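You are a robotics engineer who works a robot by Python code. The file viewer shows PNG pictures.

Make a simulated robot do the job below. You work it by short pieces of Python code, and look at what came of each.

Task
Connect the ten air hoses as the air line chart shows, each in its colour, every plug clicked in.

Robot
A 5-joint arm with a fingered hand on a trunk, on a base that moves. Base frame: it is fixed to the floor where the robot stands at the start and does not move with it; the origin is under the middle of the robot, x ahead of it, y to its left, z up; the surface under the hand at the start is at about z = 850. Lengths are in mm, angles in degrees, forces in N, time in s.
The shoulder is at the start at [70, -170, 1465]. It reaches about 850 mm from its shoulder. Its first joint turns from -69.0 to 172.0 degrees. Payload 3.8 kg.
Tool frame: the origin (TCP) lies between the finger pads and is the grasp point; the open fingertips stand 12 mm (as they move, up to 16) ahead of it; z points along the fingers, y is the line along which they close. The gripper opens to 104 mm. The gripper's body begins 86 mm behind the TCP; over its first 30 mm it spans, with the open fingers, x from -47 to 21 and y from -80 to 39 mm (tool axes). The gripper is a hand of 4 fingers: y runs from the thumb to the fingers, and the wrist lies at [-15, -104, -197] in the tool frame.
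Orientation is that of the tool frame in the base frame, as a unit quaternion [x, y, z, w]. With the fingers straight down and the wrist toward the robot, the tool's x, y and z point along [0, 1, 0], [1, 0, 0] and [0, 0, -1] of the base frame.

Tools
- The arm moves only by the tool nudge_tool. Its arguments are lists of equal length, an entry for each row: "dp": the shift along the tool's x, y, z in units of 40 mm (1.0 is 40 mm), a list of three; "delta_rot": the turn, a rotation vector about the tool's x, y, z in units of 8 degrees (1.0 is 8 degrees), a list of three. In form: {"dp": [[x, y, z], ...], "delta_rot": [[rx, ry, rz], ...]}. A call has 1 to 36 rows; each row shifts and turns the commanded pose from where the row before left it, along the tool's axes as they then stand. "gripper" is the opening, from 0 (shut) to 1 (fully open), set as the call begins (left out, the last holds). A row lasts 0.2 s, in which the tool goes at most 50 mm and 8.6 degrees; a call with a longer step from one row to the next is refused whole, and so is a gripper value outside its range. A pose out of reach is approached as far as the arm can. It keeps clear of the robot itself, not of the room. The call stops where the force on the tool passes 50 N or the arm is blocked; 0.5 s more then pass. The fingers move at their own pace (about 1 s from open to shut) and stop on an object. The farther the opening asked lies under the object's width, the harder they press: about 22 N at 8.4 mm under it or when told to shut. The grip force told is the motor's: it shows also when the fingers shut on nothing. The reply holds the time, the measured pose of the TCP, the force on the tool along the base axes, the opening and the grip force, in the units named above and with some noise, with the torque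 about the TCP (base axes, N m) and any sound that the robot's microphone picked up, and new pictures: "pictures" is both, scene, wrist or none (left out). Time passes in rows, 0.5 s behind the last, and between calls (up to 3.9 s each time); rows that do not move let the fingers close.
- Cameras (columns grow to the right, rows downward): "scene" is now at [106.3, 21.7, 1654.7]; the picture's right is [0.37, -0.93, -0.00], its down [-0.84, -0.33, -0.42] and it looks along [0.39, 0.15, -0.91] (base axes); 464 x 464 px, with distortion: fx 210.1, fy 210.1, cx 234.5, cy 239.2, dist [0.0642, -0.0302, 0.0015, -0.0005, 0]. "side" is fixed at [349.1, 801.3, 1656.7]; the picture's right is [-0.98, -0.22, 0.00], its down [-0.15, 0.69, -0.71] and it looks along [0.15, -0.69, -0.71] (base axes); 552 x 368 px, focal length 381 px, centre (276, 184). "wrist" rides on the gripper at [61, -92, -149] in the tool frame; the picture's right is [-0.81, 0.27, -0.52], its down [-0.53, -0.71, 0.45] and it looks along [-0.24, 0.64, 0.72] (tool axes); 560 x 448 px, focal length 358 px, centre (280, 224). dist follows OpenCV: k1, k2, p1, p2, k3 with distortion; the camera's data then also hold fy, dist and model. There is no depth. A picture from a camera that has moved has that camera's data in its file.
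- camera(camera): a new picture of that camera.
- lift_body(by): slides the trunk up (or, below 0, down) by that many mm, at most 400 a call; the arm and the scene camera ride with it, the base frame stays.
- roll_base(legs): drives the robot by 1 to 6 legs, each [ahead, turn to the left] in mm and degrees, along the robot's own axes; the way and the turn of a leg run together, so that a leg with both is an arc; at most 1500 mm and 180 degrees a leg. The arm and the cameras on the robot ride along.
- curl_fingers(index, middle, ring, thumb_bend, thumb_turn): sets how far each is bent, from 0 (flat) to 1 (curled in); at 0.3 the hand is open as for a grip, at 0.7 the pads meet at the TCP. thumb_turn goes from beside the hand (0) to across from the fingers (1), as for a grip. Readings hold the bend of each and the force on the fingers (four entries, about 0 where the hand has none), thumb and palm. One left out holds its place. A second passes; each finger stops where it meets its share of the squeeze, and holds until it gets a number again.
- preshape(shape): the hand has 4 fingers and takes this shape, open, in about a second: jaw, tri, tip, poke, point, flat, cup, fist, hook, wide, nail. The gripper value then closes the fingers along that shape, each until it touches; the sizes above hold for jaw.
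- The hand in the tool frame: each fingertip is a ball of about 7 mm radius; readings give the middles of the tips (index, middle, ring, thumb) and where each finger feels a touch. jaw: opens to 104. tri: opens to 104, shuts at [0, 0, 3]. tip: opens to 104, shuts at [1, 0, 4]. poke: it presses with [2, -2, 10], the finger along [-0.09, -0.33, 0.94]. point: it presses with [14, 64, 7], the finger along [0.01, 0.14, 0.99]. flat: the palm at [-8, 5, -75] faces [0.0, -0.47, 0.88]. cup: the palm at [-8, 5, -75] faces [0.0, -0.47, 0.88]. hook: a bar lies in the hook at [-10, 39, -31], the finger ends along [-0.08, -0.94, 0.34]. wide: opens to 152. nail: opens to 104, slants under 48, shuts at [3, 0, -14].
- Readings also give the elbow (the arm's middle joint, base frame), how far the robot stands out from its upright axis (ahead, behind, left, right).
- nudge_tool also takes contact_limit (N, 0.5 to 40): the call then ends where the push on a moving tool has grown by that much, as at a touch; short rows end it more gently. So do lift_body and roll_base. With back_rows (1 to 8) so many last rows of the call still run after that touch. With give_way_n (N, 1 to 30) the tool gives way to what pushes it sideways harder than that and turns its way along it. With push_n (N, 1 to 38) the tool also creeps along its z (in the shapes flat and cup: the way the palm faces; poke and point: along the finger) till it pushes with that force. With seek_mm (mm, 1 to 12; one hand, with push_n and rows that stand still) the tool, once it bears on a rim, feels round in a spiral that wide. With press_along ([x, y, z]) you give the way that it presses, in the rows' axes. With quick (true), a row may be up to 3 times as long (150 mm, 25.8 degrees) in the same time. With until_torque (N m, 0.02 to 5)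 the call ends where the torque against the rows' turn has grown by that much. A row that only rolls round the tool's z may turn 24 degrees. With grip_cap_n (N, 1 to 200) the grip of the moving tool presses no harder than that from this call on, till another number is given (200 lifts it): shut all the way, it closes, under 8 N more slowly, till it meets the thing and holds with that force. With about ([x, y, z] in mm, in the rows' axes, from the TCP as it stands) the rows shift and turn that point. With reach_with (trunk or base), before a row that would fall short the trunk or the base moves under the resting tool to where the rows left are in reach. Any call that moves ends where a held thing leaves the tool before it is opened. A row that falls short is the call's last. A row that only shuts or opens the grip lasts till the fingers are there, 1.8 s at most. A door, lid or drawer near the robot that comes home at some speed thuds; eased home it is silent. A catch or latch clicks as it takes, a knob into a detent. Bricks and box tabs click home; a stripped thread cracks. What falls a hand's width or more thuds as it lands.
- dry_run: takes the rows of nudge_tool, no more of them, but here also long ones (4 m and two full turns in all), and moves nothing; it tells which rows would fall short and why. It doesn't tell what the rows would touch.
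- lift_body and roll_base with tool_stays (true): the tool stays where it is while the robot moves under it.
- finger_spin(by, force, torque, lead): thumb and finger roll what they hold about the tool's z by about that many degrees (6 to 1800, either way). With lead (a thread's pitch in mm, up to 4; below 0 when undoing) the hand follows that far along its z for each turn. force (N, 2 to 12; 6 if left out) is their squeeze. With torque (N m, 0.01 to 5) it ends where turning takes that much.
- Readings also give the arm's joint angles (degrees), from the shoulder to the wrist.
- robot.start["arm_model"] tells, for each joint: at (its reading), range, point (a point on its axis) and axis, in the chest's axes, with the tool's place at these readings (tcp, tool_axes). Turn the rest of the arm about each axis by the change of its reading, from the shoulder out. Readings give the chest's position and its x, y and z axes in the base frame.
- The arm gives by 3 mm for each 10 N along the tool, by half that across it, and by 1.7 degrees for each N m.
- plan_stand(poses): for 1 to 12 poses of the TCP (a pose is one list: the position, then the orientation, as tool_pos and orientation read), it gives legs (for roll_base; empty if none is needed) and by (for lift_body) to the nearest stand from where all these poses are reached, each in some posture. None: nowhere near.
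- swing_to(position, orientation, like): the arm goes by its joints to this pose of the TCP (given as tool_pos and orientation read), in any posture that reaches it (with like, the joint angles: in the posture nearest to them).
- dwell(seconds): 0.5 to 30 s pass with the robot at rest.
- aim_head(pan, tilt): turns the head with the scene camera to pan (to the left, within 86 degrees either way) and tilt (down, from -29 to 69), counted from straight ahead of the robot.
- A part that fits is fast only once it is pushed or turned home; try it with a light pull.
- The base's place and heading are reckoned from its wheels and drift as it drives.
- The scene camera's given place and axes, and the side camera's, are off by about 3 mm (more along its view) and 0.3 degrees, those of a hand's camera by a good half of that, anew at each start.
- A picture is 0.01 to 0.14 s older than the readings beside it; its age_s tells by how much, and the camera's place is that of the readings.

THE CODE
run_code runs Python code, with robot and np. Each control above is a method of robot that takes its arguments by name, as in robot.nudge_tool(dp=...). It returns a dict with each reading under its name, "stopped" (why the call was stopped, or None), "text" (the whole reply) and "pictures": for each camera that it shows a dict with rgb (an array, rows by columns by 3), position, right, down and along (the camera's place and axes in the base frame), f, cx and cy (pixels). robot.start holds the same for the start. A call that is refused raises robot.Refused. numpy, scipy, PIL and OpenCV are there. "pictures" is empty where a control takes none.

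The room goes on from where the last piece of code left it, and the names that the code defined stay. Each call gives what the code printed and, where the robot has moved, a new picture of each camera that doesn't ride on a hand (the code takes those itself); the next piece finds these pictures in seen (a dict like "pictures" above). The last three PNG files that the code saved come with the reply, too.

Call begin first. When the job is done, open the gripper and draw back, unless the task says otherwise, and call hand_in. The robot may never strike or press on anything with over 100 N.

Request:
begin()

```text
The code runs in /workdir/runs/start0.
time_s: 0.0
tool_pos: [511.5, -284.8, 1151.9]
orientation: [0.707, 0.707, 0.002, 0.0]
force: [0.3, 0.6, 0.7]
ft_torque: [0.0, 0.02, 0.01]
width: 103.5
finger_force: 0.0
shape: jaw
bend: [0.3, 0.3, 0.3, 0.3, 0.97]
finger forces: [0.0, 0.0, 0.1, 0.1, 0.0, 0.1]
fingertips: [[5.9, 57.1, 2.2], [-10.4, 58.8, 4.6], [-27.9, 59.1, -0.1], [-0.4, -58.8, 2.0]]
joint angles: [-52.7, 146.7, 0.0, 116.9, 0.0, -26.6, 146.7]
elbow: [314.8, -355.5, 1615.2]
trunk travel left (down, up): [-917.0, 23.0]
robot x, y, heading: [-2.7, 0.7, 0.0]
stands out: [588.0, 272.0, 309.0, 429.0]
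chest position: [0.3, -1.1, 1464.9]
chest axes: [[1.0, 0.0, -0.0001], [0.0, 1.0, 0.0002], [0.0001, -0.0002, 1.0]]
head pan, tilt: [21.5, 65.3]
at 0 s; pictures: scene, side
```

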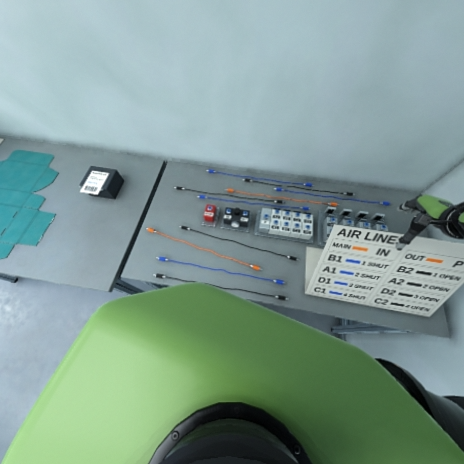

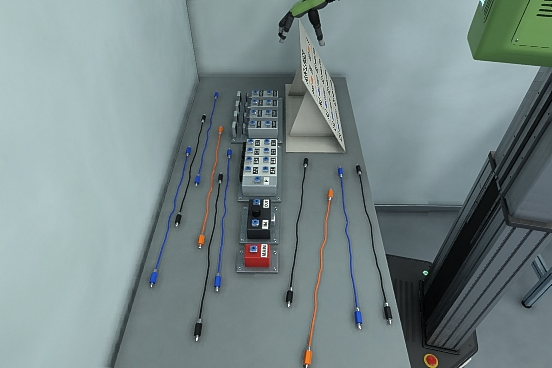

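```python
import numpy as np, cv2, json
from PIL import Image
print({k:(v if k!='pictures' else {c:{kk:vv for kk,vv in p.items() if kk!='rgb'} for c,p in v.items()}) for k,v in robot.start.items()})
def save(p,name,scale=2,crop=None):
    im=p['rgb'] if isinstance(p,dict) else p
    if crop: im=im[crop[1]:crop[3],crop[0]:crop[2]]
    im=cv2.resize(np.ascontiguousarray(im),None,fx=scale,fy=scale,interpolation=cv2.INTER_CUBIC)
    Image.fromarray(im).save(name)
save(robot.start['pictures']['scene'],'a.png',4,(130,140,464,340))
save(robot.start['pictures']['side'],'b.png',3,(120,0,420,368))
r=robot.camera(camera='wrist')
print(r.keys())
save(r['pictures']['wrist'],'c.png',2)
print({kk:vv for kk,vv in r['pictures']['wrist'].items() if kk!='rgb'})
```

```text
{'stopped': None, 'text': 'time_s: 0.0\ntool_pos: [511.5, -284.8, 1151.9]\norientation: [0.707, 0.707, 0.002, 0.0]\nforce: [0.3, 0.6, 0.7]\nft_torque: [0.0, 0.02, 0.01]\nwidth: 103.5\nfinger_force: 0.0\nshape: jaw\nbend: [0.3, 0.3, 0.3, 0.3, 0.97]\nfinger forces: [0.0, 0.0, 0.1, 0.1, 0.0, 0.1]\nfingertips: [[5.9, 57.1, 2.2], [-10.4, 58.8, 4.6], [-27.9, 59.1, -0.1], [-0.4, -58.8, 2.0]]\njoint angles: [-52.7, 146.7, 0.0, 116.9, 0.0, -26.6, 146.7]\nelbow: [314.8, -355.5, 1615.2]\ntrunk travel left (down, up): [-917.0, 23.0]\nrobot x, y, heading: [-2.7, 0.7, 0.0]\nstands out: [588.0, 272.0, 309.0, 429.0]\nchest position: [0.3, -1.1, 1464.9]\nchest axes: [[1.0, 0.0, -0.0001], [0.0, 1.0, 0.0002], [0.0001, -0.0002, 1.0]]\nhead pan, tilt: [21.5, 65.3]', 'time_s': 0.0, 'tool_pos': [511.5, -284.8, 1151.9], 'orientation': [0.707, 0.707, 0.002, 0.0], 'force': [0.3, 0.6, 0.7], 'ft_torque': [0.0, 0.02, 0.01], 'width': 103.5, 'finger_force': 0.0, 'shape': 'jaw', 'bend': [0.3, 0.3, 0.3, 0.3, 0.97], 'finger forces': [0.0, 0.0, 0.1, 0.1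, 0.0, 0.1], 'fingertips': [[5.9, 57.1, 2.2], [-10.4, 58.8, 4.6], [-27.9, 59.1, -0.1], [-0.4, -58.8, 2.0]], 'joint angles': [-52.7, 146.7, 0.0, 116.9, 0.0, -26.6, 146.7], 'elbow': [314.8, -355.5, 1615.2], 'trunk travel left (down, up)': [-917.0, 23.0], 'robot x, y, heading': [-2.7, 0.7, 0.0], 'stands out': [588.0, 272.0, 309.0, 429.0], 'chest position': [0.3, -1.1, 1464.9], 'chest axes': [[1.0, 0.0, -0.0001], [0.0, 1.0, 0.0002], [0.0001, -0.0002, 1.0]], 'head pan, tilt': [21.5, 65.3], 'pictures': {'scene': {'position': array([ 106.3,   21.7, 1654.7]), 'right': array([ 3.665e-01, -9.304e-01, -2.000e-04]), 'down': array([-0.845 , -0.3327, -0.4186]), 'along': array([ 0.3894,  0.1536, -0.9082]), 'f': 210.1, 'cx': 234.5, 'cy': 239.2, 'fy': 210.1, 'dist': array([ 0.0642, -0.0302,  0.0015, -0.0005,  0.    ]), 'model': 'radial', 'age_s': 0.127}, 'wrist': {'position': array([ 419.5, -222.8, 1302.7]), 'right': array([ 0.275 , -0.8111,  0.5163]), 'down': array([-0.7122, -0.5326, -0.4573]), 'along': array([ 0.6458, -0.242 , -0.7241]), 'f': 358.3, 'cx': 280.0, 'cy': 224.0, 'age_s': 0.106}, 'side': {'position': array([ 349.1,  801.3, 1656.7]), 'right': array([-0.9761, -0.2174,  0.    ]), 'down': array([-0.1537,  0.6901, -0.7072]), 'along': array([ 0.1538, -0.6903, -0.707 ]), 'f': 381.0, 'cx': 276.0, 'cy': 184.0, 'age_s': 0.113}}, 'arm_model': {'at': [-52.66, 146.67, 0.0, 116.9, 0.0, -26.61, 146.69], 'range': [[-66.0, 170.0], [-23.0, 147.0], [0.0, 0.0], [2.0, 144.0], [0.0, 0.0], [-115.0, 115.0], [-172.0, 172.0]], 'point': [[69.9, -100.1, 0.1], [69.9, -169.3, 0.1], [137.6, -225.2, 51.7], [313.4, -355.8, 148.7], [360.9, -347.8, 66.3], [407.2, -299.9, -114.6], [440.4, -299.7, -158.5]], 'axis': [[0.0, -1.0, 0.0002], [-0.6066, 0.0002, 0.795], [0.0, 0.0, 0.0], [0.4368, 0.8356, 0.3331], [0.0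, 0.0, 0.0], [0.4368, 0.8356, 0.3331], [0.6031, 0.0027, -0.7976]], 'slides': [False, False, False, False, False, False, False], 'tcp': [512.0, -284.3, -311.7], 'tool_axes': [[-0.0015, 1.0, 0.0022], [1.0, 0.0014, 0.0017], [0.0017, 0.0022, -1.0]]}}
dict_keys(['stopped', 'text', 'taken', 'pictures'])
{'position': array([ 419.5, -222.8, 1302.7]), 'right': array([ 0.275 , -0.8111,  0.5163]), 'down': array([-0.7122, -0.5326, -0.4573]), 'along': array([ 0.6458, -0.242 , -0.7241]), 'f': 358.3, 'cx': 280.0, 'cy': 224.0, 'age_s': 0.106}
at 0 s; pictures: a.png, b.png, c.png
```

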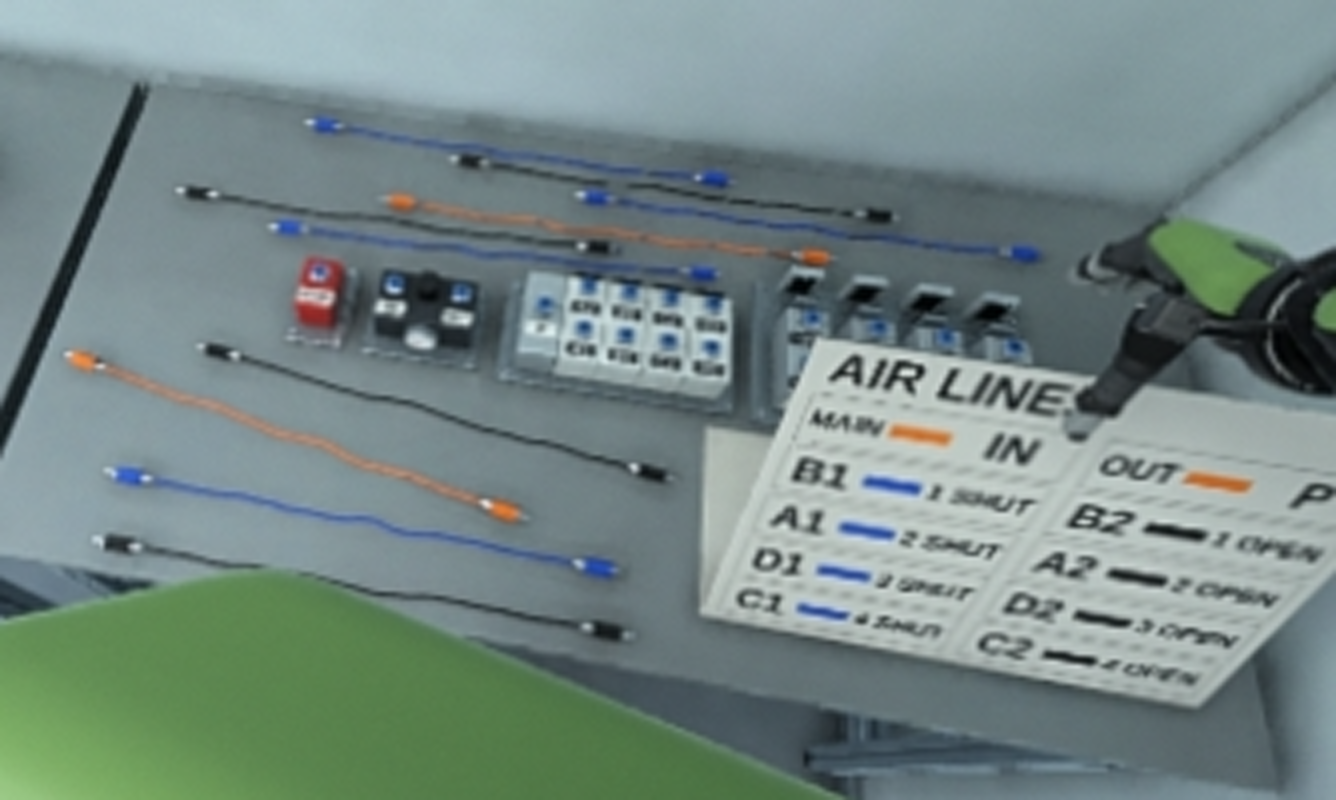

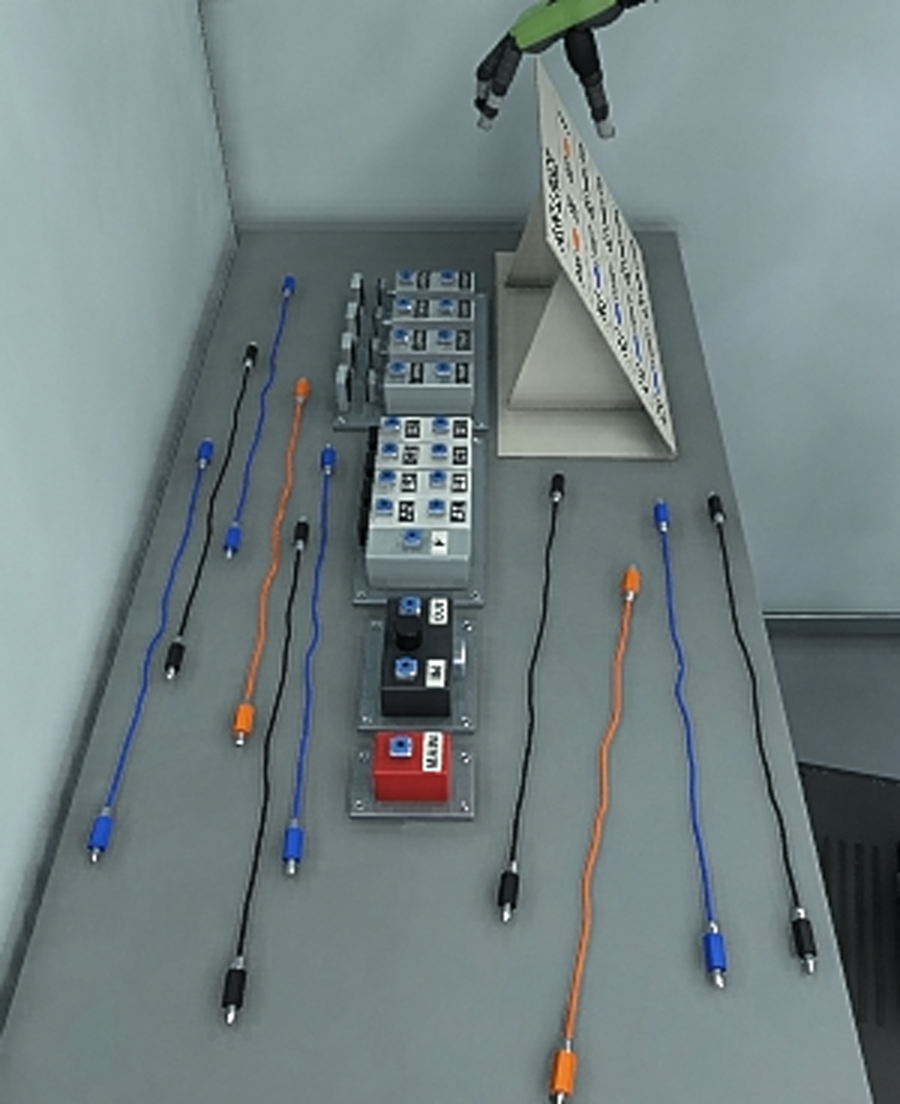

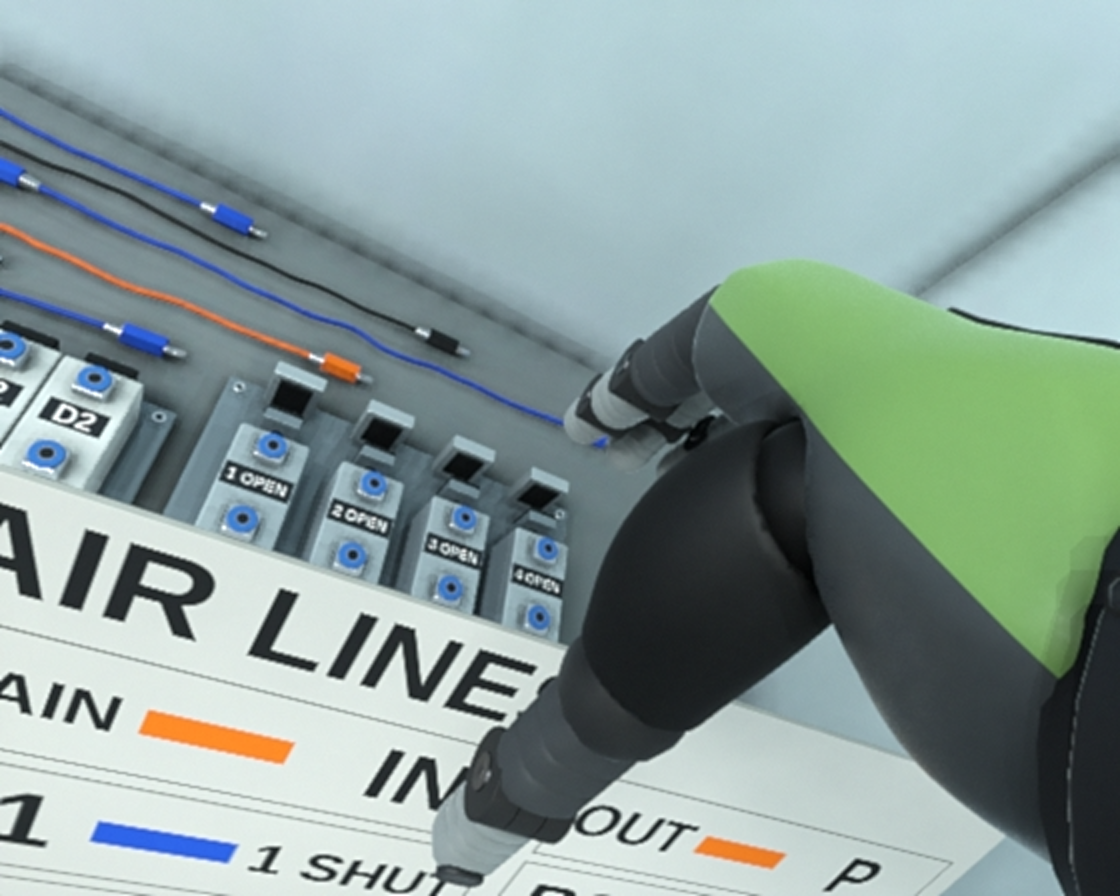

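```python
import time, os
print(os.cpu_count())
from scipy.spatial.transform import Rotation as Rot
from scipy.optimize import least_squares
np.set_printoptions(precision=2,suppress=True,linewidth=160)
def camR(p): return np.array([p['right'],p['down'],p['along']],float)
def Kmat(p): return np.array([[p['f'],0,p['cx']],[0,p.get('fy',p['f']),p['cy']],[0,0,1]],float)
def ray(p,uv):
    d=np.array(p.get('dist',np.zeros(5)),float)
    n=cv2.undistortPoints(np.array([[uv]],float),Kmat(p),d)[0,0]
    v=camR(p).T@np.array([n[0],n[1],1.]); return np.array(p['position'],float),v/np.linalg.norm(v)
def proj(p,X):
    X=np.atleast_2d(np.array(X,float)); c=(X-p['position'])@camR(p).T
    d=np.array(p.get('dist',np.zeros(5)),float)
    uv=cv2.projectPoints(c.reshape(-1,1,3),np.zeros(3),np.zeros(3),Kmat(p),d)[0].reshape(-1,2)
    return uv if len(uv)>1 else uv[0]
def onz(p,uv,z):
    o,v=ray(p,uv); return o+v*(z-o[2])/v[2]
def tri(obs):
    A=np.zeros((3,3));b=np.zeros(3)
    rs=[ray(p,uv) for p,uv in obs]
    for o,v in rs:
        M=np.eye(3)-np.outer(v,v);A+=M;b+=M@o
    X=np.linalg.solve(A,b)
    return X,[round(float(np.linalg.norm(np.cross(X-o,v))),1) for o,v in rs]
S0=robot.start['pictures']
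sc=lambda x,y:(x/4+130-0.375,y/4+140-0.375)
sd=lambda x,y:(x/3+120-0.33,y/3-0.33)
for n,a,b in [('MAIN',(318,271),(400,744)),('IN',(393,280),(405,666)),('OUT',(461,291),(409,604)),('P',(545,303),(412,538)),('A2',(589,286),(384,505)),('A1',(583,329),(436,506)),('D2',(712,303),(392,425)),('D1',(711,347),(441,425)),('1O',(812,318),(398,370)),('4O',(1015,347),(407,275)),('chartTL',(819,338),(548,240)),('chartBL',(700,612),(675,452)),('baseBL',(706,429),(498,456)),('orange near L',(82,360),(564,1072)),('orange near R',(505,511),(631,581)),('blue far L',(322,125),(100,833)),('blue farR',(1022,254),(289,285)),('black nearR',(606,630),(715,507)),('black nearL',(118,543),(804,938))]:
    print(n,tri([(S0['scene'],sc(*a)),(S0['side'],sd(*b))]))
for n,b in [('far corner',(238,230)),('near corner',(678,233)),('near edge',(868,1100)),('far edge',(0,1045))]:
    print(n,onz(S0['side'],sd(*b),850))
```

```text
2
MAIN (array([517.68, 297.53, 917.72]), [1.1, 1.1])
IN (array([534.46, 220.99, 918.96]), [1.9, 1.9])
OUT (array([549. , 151.5, 917.4]), [1.6, 1.6])
P (array([568.45,  67.33, 914.31]), [1.8, 1.8])
A2 (array([604.64,  31.29, 915.55]), [0.8, 0.8])
A1 (array([555.05,  22.02, 915.1 ]), [0.0, 0.0])
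D2 (array([630.26, -89.98, 914.56]), [1.3, 1.3])
D1 (array([ 580.61, -100.99,  914.37]), [1.1, 1.1])
1O (array([ 649.94, -186.38,  912.92]), [1.4, 1.4])
4O (array([ 687.89, -372.81,  914.69]), [0.2, 0.2])
chartTL (array([ 484.34, -136.29, 1119.13]), [0.8, 0.8])
chartBL (array([ 337.85, -162.31,  870.49]), [0.9, 0.9])
baseBL (array([ 523.46, -128.12,  858.98]), [0.9, 0.9])
orange near L (array([353.32, 498.02, 869.26]), [2.1, 2.1])
orange near R (array([362.08,  33.71, 867.34]), [0.3, 0.3])
blue far L (array([736.53, 396.67, 868.08]), [1.0, 1.0])
blue farR (array([ 851.59, -395.99,  863.79]), [0.8, 0.8])
black nearR (array([290.6 , -87.82, 867.77]), [0.3, 0.3])
black nearL (array([197.27, 365.55, 867.97]), [1.8, 1.8])
far corner [ 976.59 -537.01  850.  ]
near corner [ 378.16 -661.89  850.  ]
near edge [148.09 464.92 850.  ]
far edge [738.44 558.8  850.  ]
at 0 s; pictures: none, as the robot has not moved
```

```python
AM=robot.start['arm_model']
JI=[0,1,3,5,6]
q0=np.array(AM['at'])[JI]; JP=np.array(AM['point'])[JI]; JA=np.array(AM['axis'])[JI]; JA=JA/np.linalg.norm(JA,axis=1)[:,None]
JR=np.array(AM['range'])[JI]
T0R=np.array(AM['tool_axes']).T; T0R=Rot.from_matrix(T0R).as_matrix(); T0p=np.array(AM['tcp'])
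def rodr(a,t):
    K=np.array([[0,-a[2],a[1]],[a[2],0,-a[0]],[-a[1],a[0],0]]); return np.eye(3)+np.sin(t)*K+(1-np.cos(t))*K@K
def fk(q,full=False):
    R=np.eye(3);t=np.zeros(3);pts=[];axs=[]
    for i in range(5):
        pts.append(R@JP[i]+t);axs.append(R@JA[i])
        Ri=rodr(JA[i],np.radians(q[i]-q0[i])); ti=JP[i]-Ri@JP[i]
        t=R@ti+t;R=R@Ri
    if full: return R@T0p+t,R@T0R,np.array(pts),np.array(axs)
    return R@T0p+t,R@T0R
for q in [[0,0,0,0,0],[0,0,90,0,0],[0,90,90,0,0],[0,90,0,0,0],q0]:
    p,R,pts,axs=fk(np.array(q,float),True); print(q,p,'\n',R.T,'\n',pts,'\n',axs)
r=robot.dry_run(dp=[[1,0,0]]*8,delta_rot=[[0,0,0]]*8); print(r)
r=robot.dry_run(dp=[[0,0,0]]*8,delta_rot=[[0,0,1]]*8); print(r)
r=robot.dry_run(dp=[[0,0,0]]*8,delta_rot=[[0,1,0]]*8); print(r)
```

```text
[0, 0, 0, 0, 0] [  34.77 -154.6  -843.41] 
 [[ 0.   1.  -0. ]
 [ 0.8 -0.  -0.6]
 [-0.6 -0.  -0.8]] 
 [[  69.9  -100.1     0.1 ]
 [  69.91 -169.3     0.11]
 [  99.54 -169.4  -339.42]
 [  69.98 -169.45 -622.93]
 [  70.02 -169.51 -677.97]] 
 [[ 0. -1.  0.]
 [-1.  0. -0.]
 [-0. -1.  0.]
 [-0. -1.  0.]
 [ 0. -0. -1.]]
[0, 0, 90, 0, 0] [ 603.53 -154.53 -404.2 ] 
 [[ 0.   1.  -0. ]
 [ 0.6  0.   0.8]
 [ 0.8 -0.  -0.6]] 
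 [[  69.9  -100.1     0.1 ]
 [  69.91 -169.3     0.11]
 [  99.54 -169.4  -339.42]
 [ 383.05 -169.4  -368.98]
 [ 438.09 -169.45 -368.94]] 
 [[ 0. -1.  0.]
 [-1.  0. -0.]
 [-0. -1.  0.]
 [-0. -1.  0.]
 [ 1. -0.  0.]]
[0, 90, 90, 0, 0] [ 603.48 -573.66  -14.65] 
 [[ 0.  -0.  -1. ]
 [ 0.6  0.8 -0. ]
 [ 0.8 -0.6  0. ]] 
 [[  69.9  -100.1     0.1 ]
 [  69.91 -169.3     0.11]
 [  99.5  -508.83    0.21]
 [ 383.01 -538.42    0.22]
 [ 438.05 -538.39    0.27]] 
 [[ 0. -1.  0.]
 [-1.  0. -0.]
 [-0.  0.  1.]
 [-0.  0.  1.]
 [ 1.  0.  0.]]
[0, 90, 0, 0, 0] [   34.68 -1012.81   -14.6 ] 
 [[ 0.  -0.  -1. ]
 [ 0.8 -0.6  0. ]
 [-0.6 -0.8  0. ]] 
 [[  69.9  -100.1     0.1 ]
 [  69.91 -169.3     0.11]
 [  99.5  -508.83    0.21]
 [  69.91 -792.33    0.25]
 [  69.94 -847.37    0.31]] 
 [[ 0. -1.  0.]
 [-1.  0. -0.]
 [-0.  0.  1.]
 [-0.  0.  1.]
 [ 0. -1.  0.]]
[-52.66 146.67 116.9  -26.61 146.69] [ 512.  -284.3 -311.7] 
 [[-0.  1.  0.]
 [ 1.  0.  0.]
 [ 0.  0. -1.]] 
 [[  69.9 -100.1    0.1]
 [  69.9 -169.3    0.1]
 [ 313.4 -355.8  148.7]
 [ 407.2 -299.9 -114.6]
 [ 440.4 -299.7 -158.5]] 
 [[ 0.   -1.    0.  ]
 [-0.61  0.    0.8 ]
 [ 0.44  0.84  0.33]
 [ 0.44  0.84  0.33]
 [ 0.6   0.   -0.8 ]]
{'stopped': None, 'text': 'would fall short: row 1, 2, 3, 4, 5, 6, 7, 8 (row 1: joint 2 at its end (1 is at the shoulder); short by 39.0 mm and 0.0 degrees; no clear posture reaches the last pose from here; with reach_with the robot looks for a place from which the rows are in reach)\nfingertips at the last pose, as now bent (base frame): [[570.0, 41.0, 1151.0], [571.0, 24.0, 1150.0], [571.0, 7.0, 1154.0], [453.0, 35.0, 1152.0]]', 'would fall short': 'row 1, 2, 3, 4, 5, 6, 7, 8 (row 1: joint 2 at its end (1 is at the shoulder); short by 39.0 mm and 0.0 degrees; no clear posture reaches the last pose from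 here; with reach_with the robot looks for a place from which the rows are in reach)', 'fingertips at the last pose, as now bent (base frame)': [[570.0, 41.0, 1151.0], [571.0, 24.0, 1150.0], [571.0, 7.0, 1154.0], [453.0, 35.0, 1152.0]], 'pictures': {}}
{'stopped': None, 'text': 'would fall short: row 1, 2, 3, 4, 5, 6, 7, 8 (row 1: joint 2 at its end (1 is at the shoulder); short by 1.0 mm and 7.0 degrees; no clear posture reaches the last pose from here; with reach_with the robot looks for a place from which the rows are in reach)\nfingertips at the last pose, as now bent (base frame): [[543.0, -334.0, 1150.0], [528.0, -342.0, 1149.0], [513.0, -350.0, 1153.0], [486.0, -232.0, 1151.0]]', 'would fall short': 'row 1, 2, 3, 4, 5, 6, 7, 8 (row 1: joint 2 at its end (1 is at the shoulder); short by 1.0 mm and 7.0 degrees; no clear posture reaches the last pose from here; with reach_with the robot looks for a place from which the rows are in reach)', 'fingertips at the last pose, as now bent (base frame)': [[543.0, -334.0, 1150.0], [528.0, -342.0, 1149.0], [513.0, -350.0, 1153.0], [486.0, -232.0, 1151.0]], 'pictures': {}}
{'stopped': None, 'text': 'would fall short: row 1, 2, 3, 4, 5, 6, 7, 8 (row 1: joint 2 at its end (1 is at the shoulder); short by 1.0 mm and 7.0 degrees; no clear posture reaches the last pose from here; with reach_with the robot looks for a place from which the rows are in reach)\nfingertips at the last pose, as now bent (base frame): [[570.0, -279.0, 1157.0], [571.0, -286.0, 1142.0], [571.0, -297.0, 1128.0], [453.0, -283.0, 1152.0]]', 'would fall short': 'row 1, 2, 3, 4, 5, 6, 7, 8 (row 1: joint 2 at its end (1 is at the shoulder); short by 1.0 mm and 7.0 degrees; no clear posture reaches the last pose from here; with reach_with the robot looks for a place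 from which the rows are in reach)', 'fingertips at the last pose, as now bent (base frame)': [[570.0, -279.0, 1157.0], [571.0, -286.0, 1142.0], [571.0, -297.0, 1128.0], [453.0, -283.0, 1152.0]], 'pictures': {}}
at 0 s; pictures: scene, side
```

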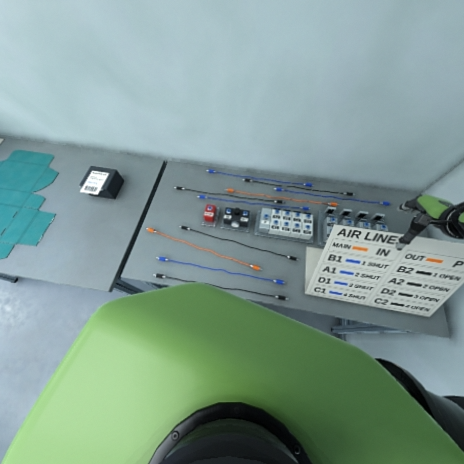

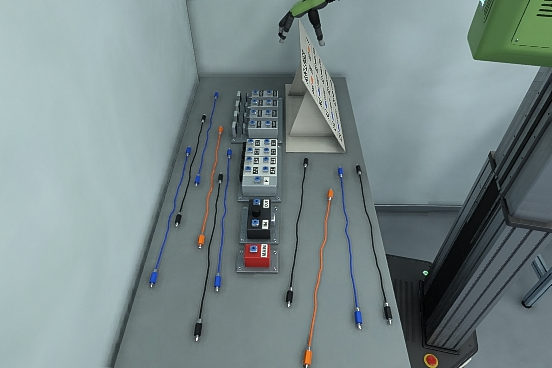

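```python
HP={}
for pan,tilt in [(-20,60),(-80,50),(80,55),(-75,5),(80,20),(0,30)]:
    r=robot.aim_head(pan=pan,tilt=tilt); HP[(pan,tilt)]=r['pictures']['scene']
ks=list(HP)
save(np.hstack([HP[k]['rgb'] for k in ks[:2]]),'a.png',1.8)
save(np.hstack([HP[k]['rgb'] for k in ks[2:4]]),'b.png',1.8)
save(np.hstack([HP[k]['rgb'] for k in ks[4:]]),'c.png',1.8)
print(r['text'])
```

```text
time_s: 13.6
tool_pos: [511.5, -284.8, 1151.9]
orientation: [0.707, 0.707, 0.002, 0.0]
force: [0.0, -1.1, -0.8]
ft_torque: [0.0, -0.01, 0.0]
width: 103.5
finger_force: 0.0
shape: jaw
bend: [0.3, 0.3, 0.3, 0.3, 0.97]
finger forces: [0.0, 0.0, 0.1, 0.0, 0.0, 0.0]
fingertips: [[5.9, 57.1, 2.2], [-10.4, 58.8, 4.6], [-27.9, 59.1, -0.1], [-0.4, -58.8, 2.0]]
joint angles: [-52.7, 146.7, 0.0, 116.9, 0.0, -26.6, 146.7]
elbow: [314.8, -355.5, 1615.2]
trunk travel left (down, up): [-917.0, 23.0]
robot x, y, heading: [-2.7, 0.7, 0.0]
stands out: [588.0, 272.0, 309.0, 429.0]
chest position: [0.3, -1.1, 1464.9]
chest axes: [[1.0, 0.0, -0.0001], [0.0, 1.0, 0.0002], [0.0001, -0.0002, 1.0]]
head pan, tilt: [0.1, 29.9]
at 14 s; pictures: scene, side, a.png, b.png, c.png
```

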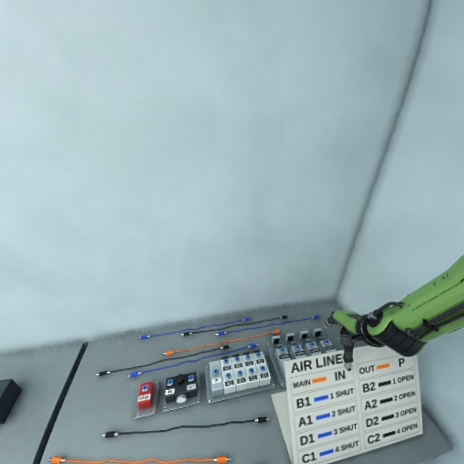

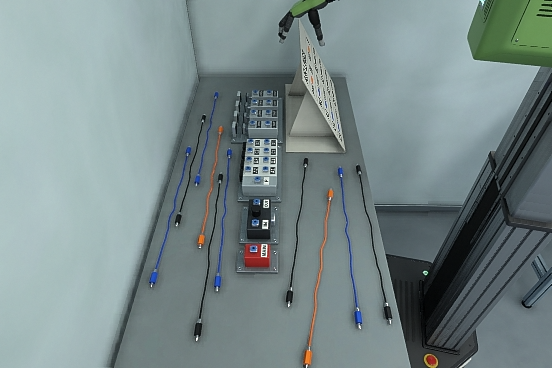

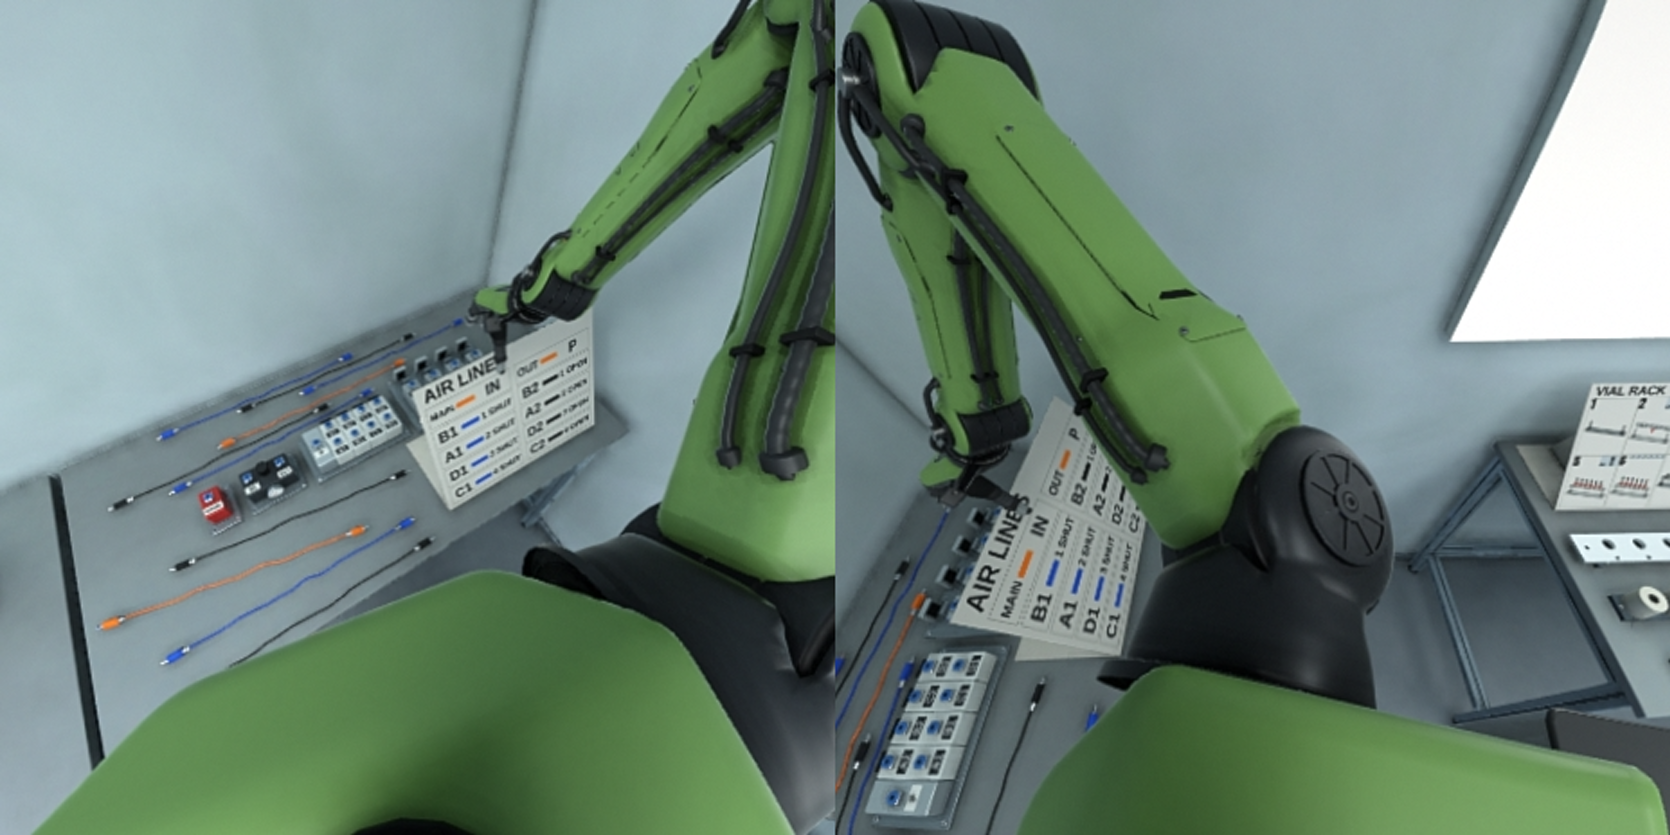

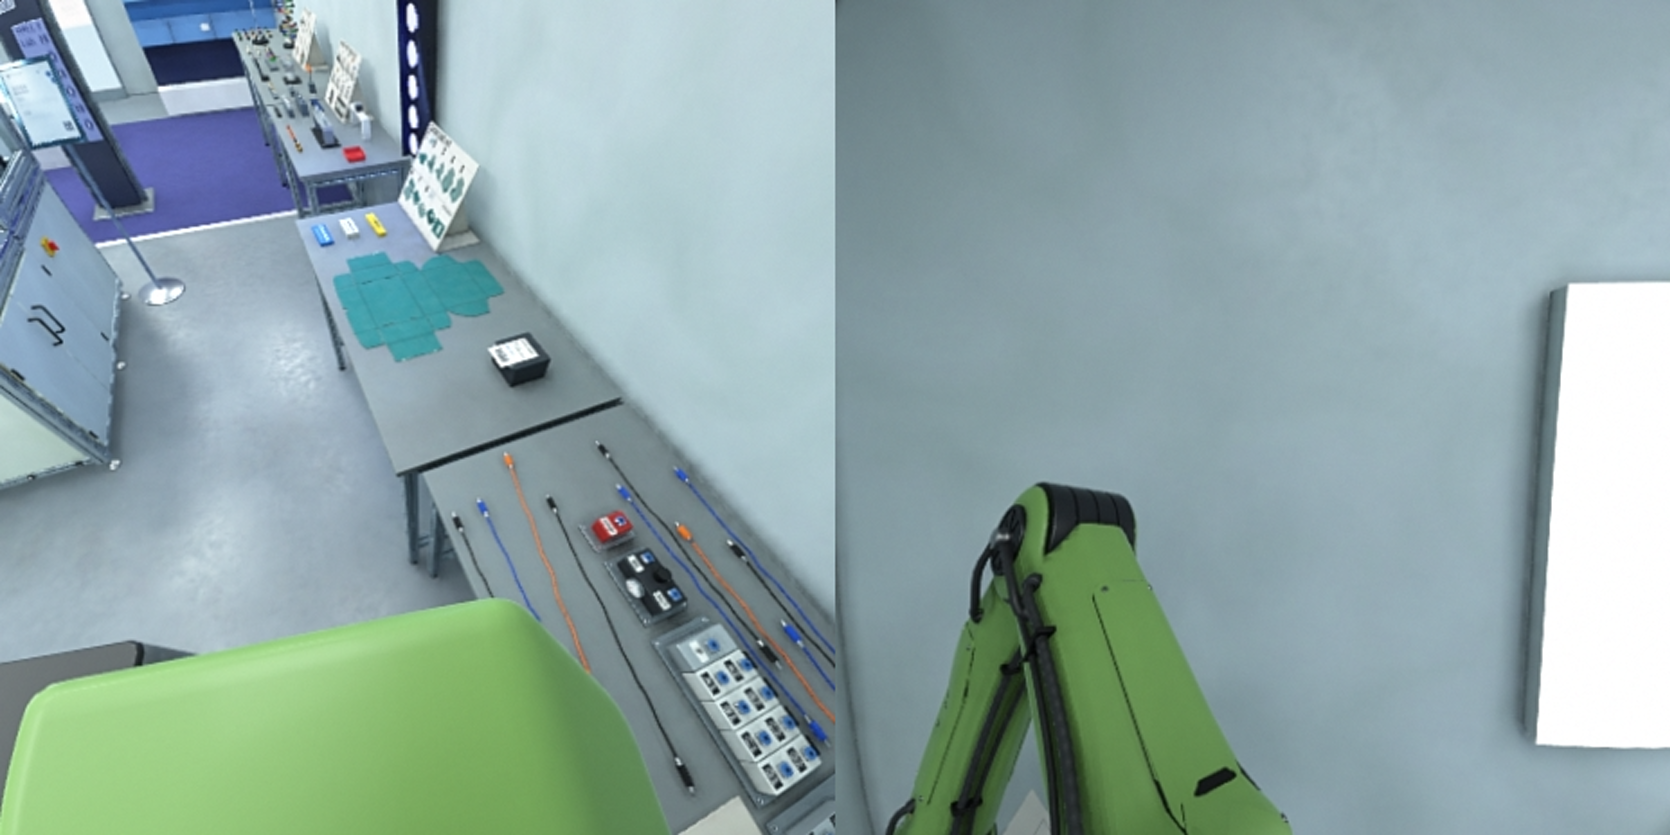

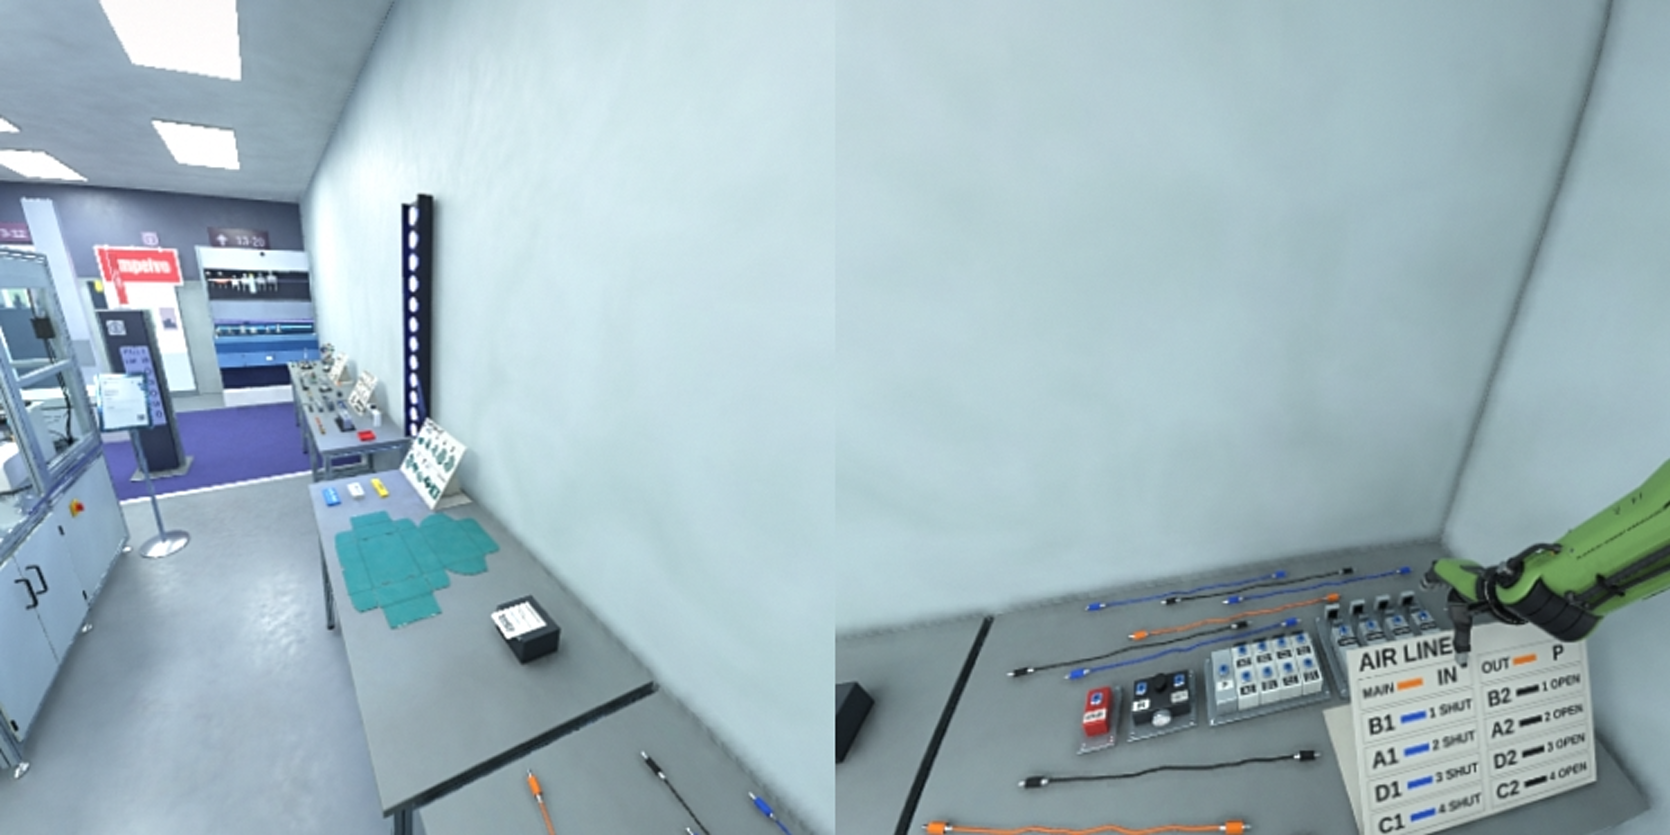

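```python
TH=np.radians(11.7)
def Rz(t): return np.array([[np.cos(t),-np.sin(t),0],[np.sin(t),np.cos(t),0],[0,0,1]])
def toT(X): return np.array(X)@Rz(TH)
def toW(X): return np.array(X)@Rz(TH).T
h=HP[(80,55)];g=lambda x,y:(x/1.8,y/1.8)
for n,uv,z in [('own near-left corner',(420,472),858),('own far-left',(620,406),858),('other near corner',(399,472),858),('leg1 foot',(435,575),0),('leg2 foot',(415,562),0),('machine foot',(115,466),0),('machine foot2',(127,297),0)]:
    print(n,toT(onz(h,g(*uv),z)))
h=HP[(-80,50)]
for n,uv,z in [('table2 corner',(1493-835,443),858),('table2 edge',(1632-835,715),858),('leg',(1412-835,570),0),('leg',(1456-835,718),0)]:
    print(n,toT(onz(h,g(*uv),z)))
h=HP[(0,30)]
print('chart TR',tri([(h,g(1585-835,620)),(S0['side'],sd(538,60))]), 'BR',toT(onz(h,g(1596-835,780),865)))
for n,b in [('far corner',(238,230)),('near corner',(678,233)),('near edge',(868,1100)),('far edge',(0,1045)),('chartbase',(498,456)),('chartbase',(675,455)),('chartbase',(497,253))]:
    print(n,toT(onz(S0['side'],sd(*b),858)))
save(S0['side'],'a.png',4,(350,0,552,368))
for y in [80,100,120,150]:
    for uv in [(472,61),(468,38),(550,66),(425,312)]:
        o,v=ray(S0['side'],uv); print(y,uv,o+v*(y-o[1])/v[1])
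for z in [200,300]:
    for uv in [(425,312),(431,360),(388,255),(432,262),(478,345)]: print(z,uv,onz(S0['side'],uv,z))
h=HP[(-20,60)]
for z in [1500,1530,1560]:
    print(z,[onz(h,g(*uv),z) for uv in [(480,572),(170,700),(670,630)]])
```

```text
own near-left corner [234.67 469.91 858.  ]
own far-left [809.99 459.98 858.  ]
other near corner [187.47 488.75 858.  ]
leg1 foot [282.64 429.75   0.  ]
leg2 foot [223.39 510.39   0.  ]
machine foot [-972.87 1501.91    0.  ]
machine foot2 [-962.45 2934.26    0.  ]
table2 corner [-605.67 -707.14  858.  ]
table2 edge [-590.46 -123.59  858.  ]
leg [-645.7  -676.08    0.  ]
leg [-644.27 -172.95    0.  ]
chart TR (array([ 559.8 , -551.77, 1106.63]), [9.7, 9.7]) BR [ 292.48 -645.35  865.  ]
far corner [ 844.   -709.64  858.  ]
near corner [ 238.74 -710.56  858.  ]
near edge [241.92 428.1  858.  ]
far edge [833.12 400.58 858.  ]
chartbase [ 487.23 -233.62  858.  ]
chartbase [ 295.89 -238.16  858.  ]
chartbase [ 487.32 -654.18  858.  ]
80 (472, 61) [ 138.87   80.   1319.82]
80 (468, 38) [ 159.88   80.   1361.21]
80 (550, 66) [   8.6    80.   1324.77]
80 (425, 312) [-21.94  80.   403.04]
100 (472, 61) [ 144.7   100.   1329.16]
100 (468, 38) [ 165.13  100.   1369.41]
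100 (550, 66) [  18.04  100.   1333.97]
100 (425, 312) [-11.65 100.   437.8 ]
120 (472, 61) [ 150.53  120.   1338.5 ]
120 (468, 38) [ 170.38  120.   1377.6 ]
120 (550, 66) [  27.48  120.   1343.17]
120 (425, 312) [ -1.36 120.   472.56]
150 (472, 61) [ 159.27  150.   1352.51]
150 (468, 38) [ 178.25  150.   1389.89]
150 (550, 66) [  41.64  150.   1356.98]
150 (425, 312) [ 14.07 150.   524.71]
200 (425, 312) [-82.03 -36.82 200.  ]
200 (431, 360) [-93.82 153.11 200.  ]
200 (388, 255) [  68.14 -285.17  200.  ]
200 (432, 262) [-125.18 -289.85  200.  ]
200 (478, 345) [-271.7    56.99  200.  ]
300 (425, 312) [-52.44  20.71 300.  ]
300 (431, 360) [-63.42 197.61 300.  ]
300 (388, 255) [  87.43 -210.59  300.  ]
300 (432, 262) [ -92.62 -214.95  300.  ]
300 (478, 345) [-229.09  108.08  300.  ]
1500 [array([ 130.48,  -54.13, 1500.  ]), array([ 129.85,   61.51, 1500.  ]), array([  89.29, -111.47, 1500.  ])]
1530 [array([ 127.16,  -48.33, 1530.  ]), array([ 126.65,   45.7 , 1530.  ]), array([  93.67,  -94.95, 1530.  ])]
1560 [array([ 123.83,  -42.53, 1560.  ]), array([ 123.44,   29.88, 1560.  ]), array([  98.04,  -78.43, 1560.  ])]
at 14 s; pictures: a.png
```

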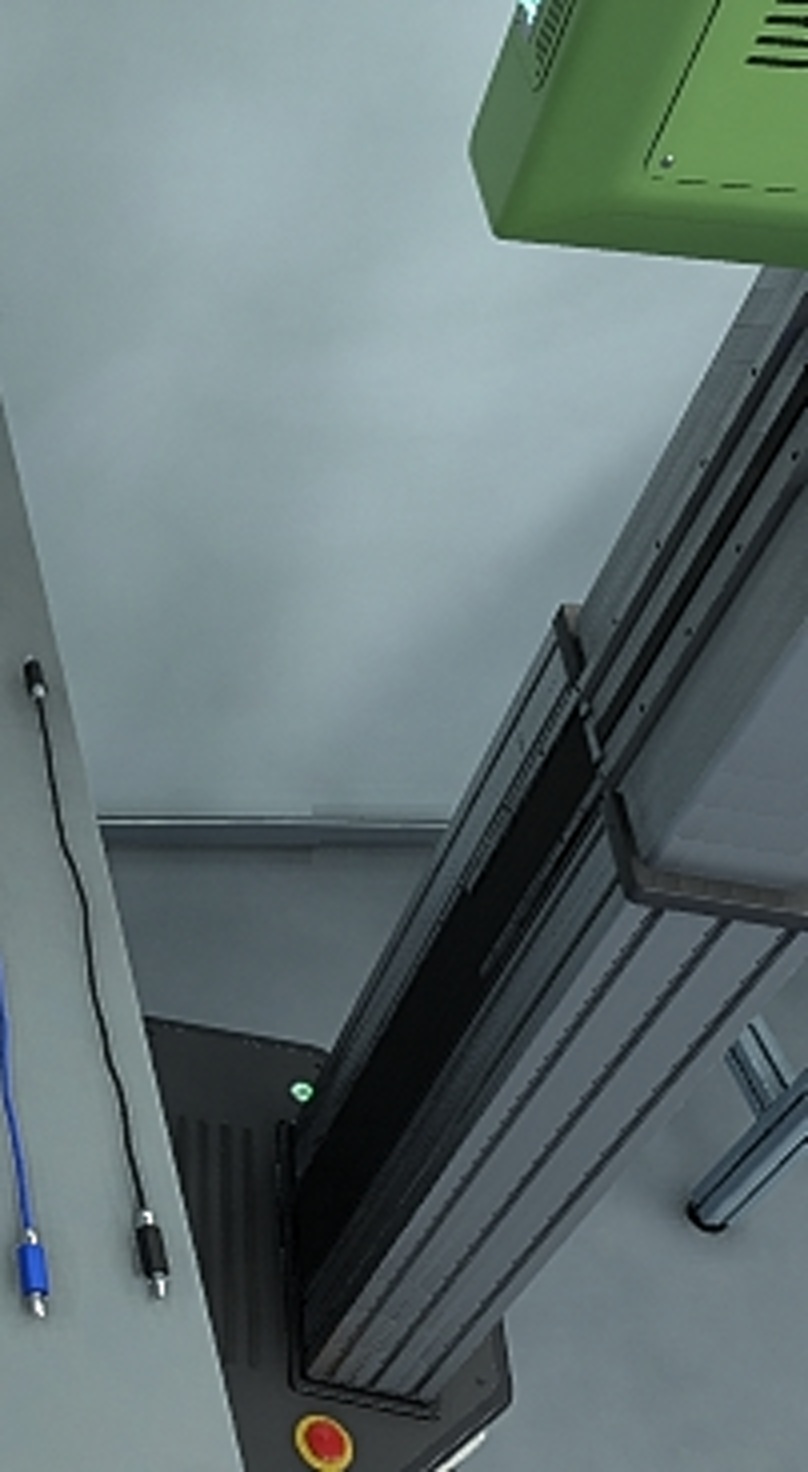

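```python
ZT=858.
# vectorised FK
def fkv(Q):
    Q=np.atleast_2d(Q);n=len(Q);R=np.tile(np.eye(3),(n,1,1));t=np.zeros((n,3));pts=[]
    for i in range(5):
        pts.append(R@JP[i]+t)
        a=JA[i];K=np.array([[0,-a[2],a[1]],[a[2],0,-a[0]],[-a[1],a[0],0]]);th=np.radians(Q[:,i]-q0[i])[:,None,None]
        Ri=np.eye(3)+np.sin(th)*K+(1-np.cos(th))*(K@K);ti=JP[i]-Ri@JP[i]
        t=np.einsum('nij,nj->ni',R,ti)+t;R=R@Ri
    return R@T0p+t,R@T0R,np.stack(pts,1)
class St: pass
st=St()
LOG=[]
def upd(r):
    if 'tool_pos' in r:
        st.r=r;st.p=np.array(r['tool_pos'],float);st.R=Rot.from_quat(r['orientation']).as_matrix()
        st.q=np.array(r['joint angles'],float)[JI];st.cp=np.array(r['chest position'],float);st.cR=Rot.from_matrix(np.array(r['chest axes']).T).as_matrix()
        st.F=np.array(r['force']);st.tips=np.array(r['fingertips']);st.base=np.array(r['robot x, y, heading'])
        LOG.append({k:v for k,v in r.items() if k not in('pictures','text')})
    return r
upd(r)
# odometry frame -> table frame (updated by vision)
st.TR=Rz(-TH);st.Tt=np.zeros(3)
def o2t(X): return np.array(X,float)@st.TR.T+st.Tt
def t2o(X): return (np.array(X,float)-st.Tt)@st.TR
def chestT(): return o2t(st.cp),st.TR@st.cR
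HANDS=np.array([[6,59,3,9],[-11,59,4,9],[-28,60,0,9],[0,-60,2,9],[0,0,3,8],[-11,55,-35,28],[0,-52,-35,16],[-12,25,-85,35],[-12,-15,-100,38],[-5,-50,-90,30],[-14,-55,-135,40],[61,-92,-149,26],[35,-85,-150,26]],float)
def spheres(Q,cp,cR,hs=None):
    hs=HANDS if hs is None else hs
    p,R,pts=fkv(Q)
    S=[np.einsum('nij,kj->nki',R,hs[:,:3])+p[:,None,:]];rad=list(hs[:,3])
    for a,b,n,r0,r1 in [(1,2,5,65,55),(2,3,5,55,48)]:
        for s in np.linspace(0,1,n)[(1 if a==2 else 0):]:
            S.append((pts[:,a]*(1-s)+pts[:,b]*s)[:,None,:]);rad.append(r0*(1-s)+r1*s)
    S=np.concatenate(S,1)
    return S@cR.T+cp,np.array(rad)
def sdbox(X,lo,hi):
    c=(np.array(lo)+hi)/2;h=(np.array(hi)-lo)/2;d=np.abs(X-c)-h
    return np.linalg.norm(np.maximum(d,0),axis=-1)+np.minimum(d.max(-1),0)
def sdtri(X,T):
    d=np.full(X.shape[:-1],1e9);ins=np.ones(X.shape[:-1],bool)
    for i in range(3):
        a,b=T[i],T[(i+1)%3];e=b-a;w=X-a;t=np.clip(w@e/(e@e),0,1);d=np.minimum(d,np.linalg.norm(w-t[...,None]*e,axis=-1));ins&=(e[0]*w[...,1]-e[1]*w[...,0])>0
    return np.where(ins,-d,d)
CH=np.array([[292,858],[492,858],[450,1124.]]);CHV=(-660,-228)
BLOCKS=[([520,-540,850],[690,230,920])]
def sdchart(X):
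    a=sdtri(X[...,[0,2]],CH);b=np.maximum(CHV[0]-X[...,1],X[...,1]-CHV[1])
    return np.hypot(np.maximum(a,0),np.maximum(b,0))+np.minimum(np.maximum(a,b),0)
def envd(X):
    return {'table':sdbox(X,[237,-720,800],[845,1700,ZT]),'chart':sdchart(X),'back':843-X[...,0],'right':X[...,1]+715,'blocks':np.min([sdbox(X,*b) for b in BLOCKS],0)}
def clear(Q,cp=None,cR=None,hs=None):
    if cp is None: cp,cR=chestT()
    S,rad=spheres(Q,cp,cR,hs)
    return {k:(v-rad).min(1) for k,v in envd(S).items()}
def minclear(Q,**k): return {a:round(float(b.min())) for a,b in clear(Q,**k).items()}
def jpath(qs,mm=35,deg=6):
    out=[np.array(qs[0],float)]
    for a,b in zip(qs[:-1],qs[1:]):
        a=np.array(a,float);b=np.array(b,float)
        s=np.linspace(0,1,101);p,R,_=fkv(a+(b-a)*s[:,None])
        c=np.maximum(np.linalg.norm(np.diff(p,axis=0),axis=1)/mm,np.degrees(Rot.from_matrix(np.einsum('nji,njk->nik',R[:-1],R[1:])).magnitude())/deg)
        c=np.maximum(c,np.abs(b-a).max()/100/8)
        C=np.r_[0,np.cumsum(c)];n=max(1,int(np.ceil(C[-1])))
        for x in np.interp(np.linspace(0,C[-1],n+1)[1:],C,s): out.append(a+(b-a)*x)
    return np.array(out)
def rows(P,R):
    dp=[(R[i].T@(P[i+1]-P[i])/40).tolist() for i in range(len(P)-1)]
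    dr=[(np.degrees(Rot.from_matrix(R[i].T@R[i+1]).as_rotvec())/8).tolist() for i in range(len(P)-1)]
    return dp,dr
qa=[-35,125,120,-10,125]; qb=[15,20,105,-45,20]
Q=jpath([st.q,qa,[10,70,115,-30,70],qb]);print(len(Q),minclear(Q));p,R,_=fkv(Q);print(o2t(p+st.cp)[::3]);print(clear(Q)['chart'])
dp,dr=rows(p,R);print(robot.dry_run(dp=dp[:36],delta_rot=dr[:36])['text'])
```

```text
24 {'table': 273, 'chart': 19, 'back': 212, 'right': 140, 'blocks': 221}
[[ 443.61 -383.21 1152.92]
 [ 432.12 -379.9  1212.1 ]
 [ 453.73 -406.31 1268.52]
 [ 477.73 -455.26 1330.56]
 [ 494.03 -499.2  1390.73]
 [ 514.58 -525.2  1400.74]
 [ 536.23 -512.79 1310.32]
 [ 560.02 -464.26 1233.28]]
[ 18.59  40.58  61.25  78.84  94.63 113.19 124.85 135.35 148.03 162.19 177.35 193.2  209.67 227.11 246.38 217.94 189.81 163.09 138.74 117.69 100.79  88.76
  81.91  76.25]
every row is in reach
fingertips at the last pose, as now bent (base frame): [[695.0, -295.0, 1228.0], [693.0, -311.0, 1228.0], [688.0, -328.0, 1231.0], [605.0, -284.0, 1154.0]]
at 14 s; pictures: scene, side
```

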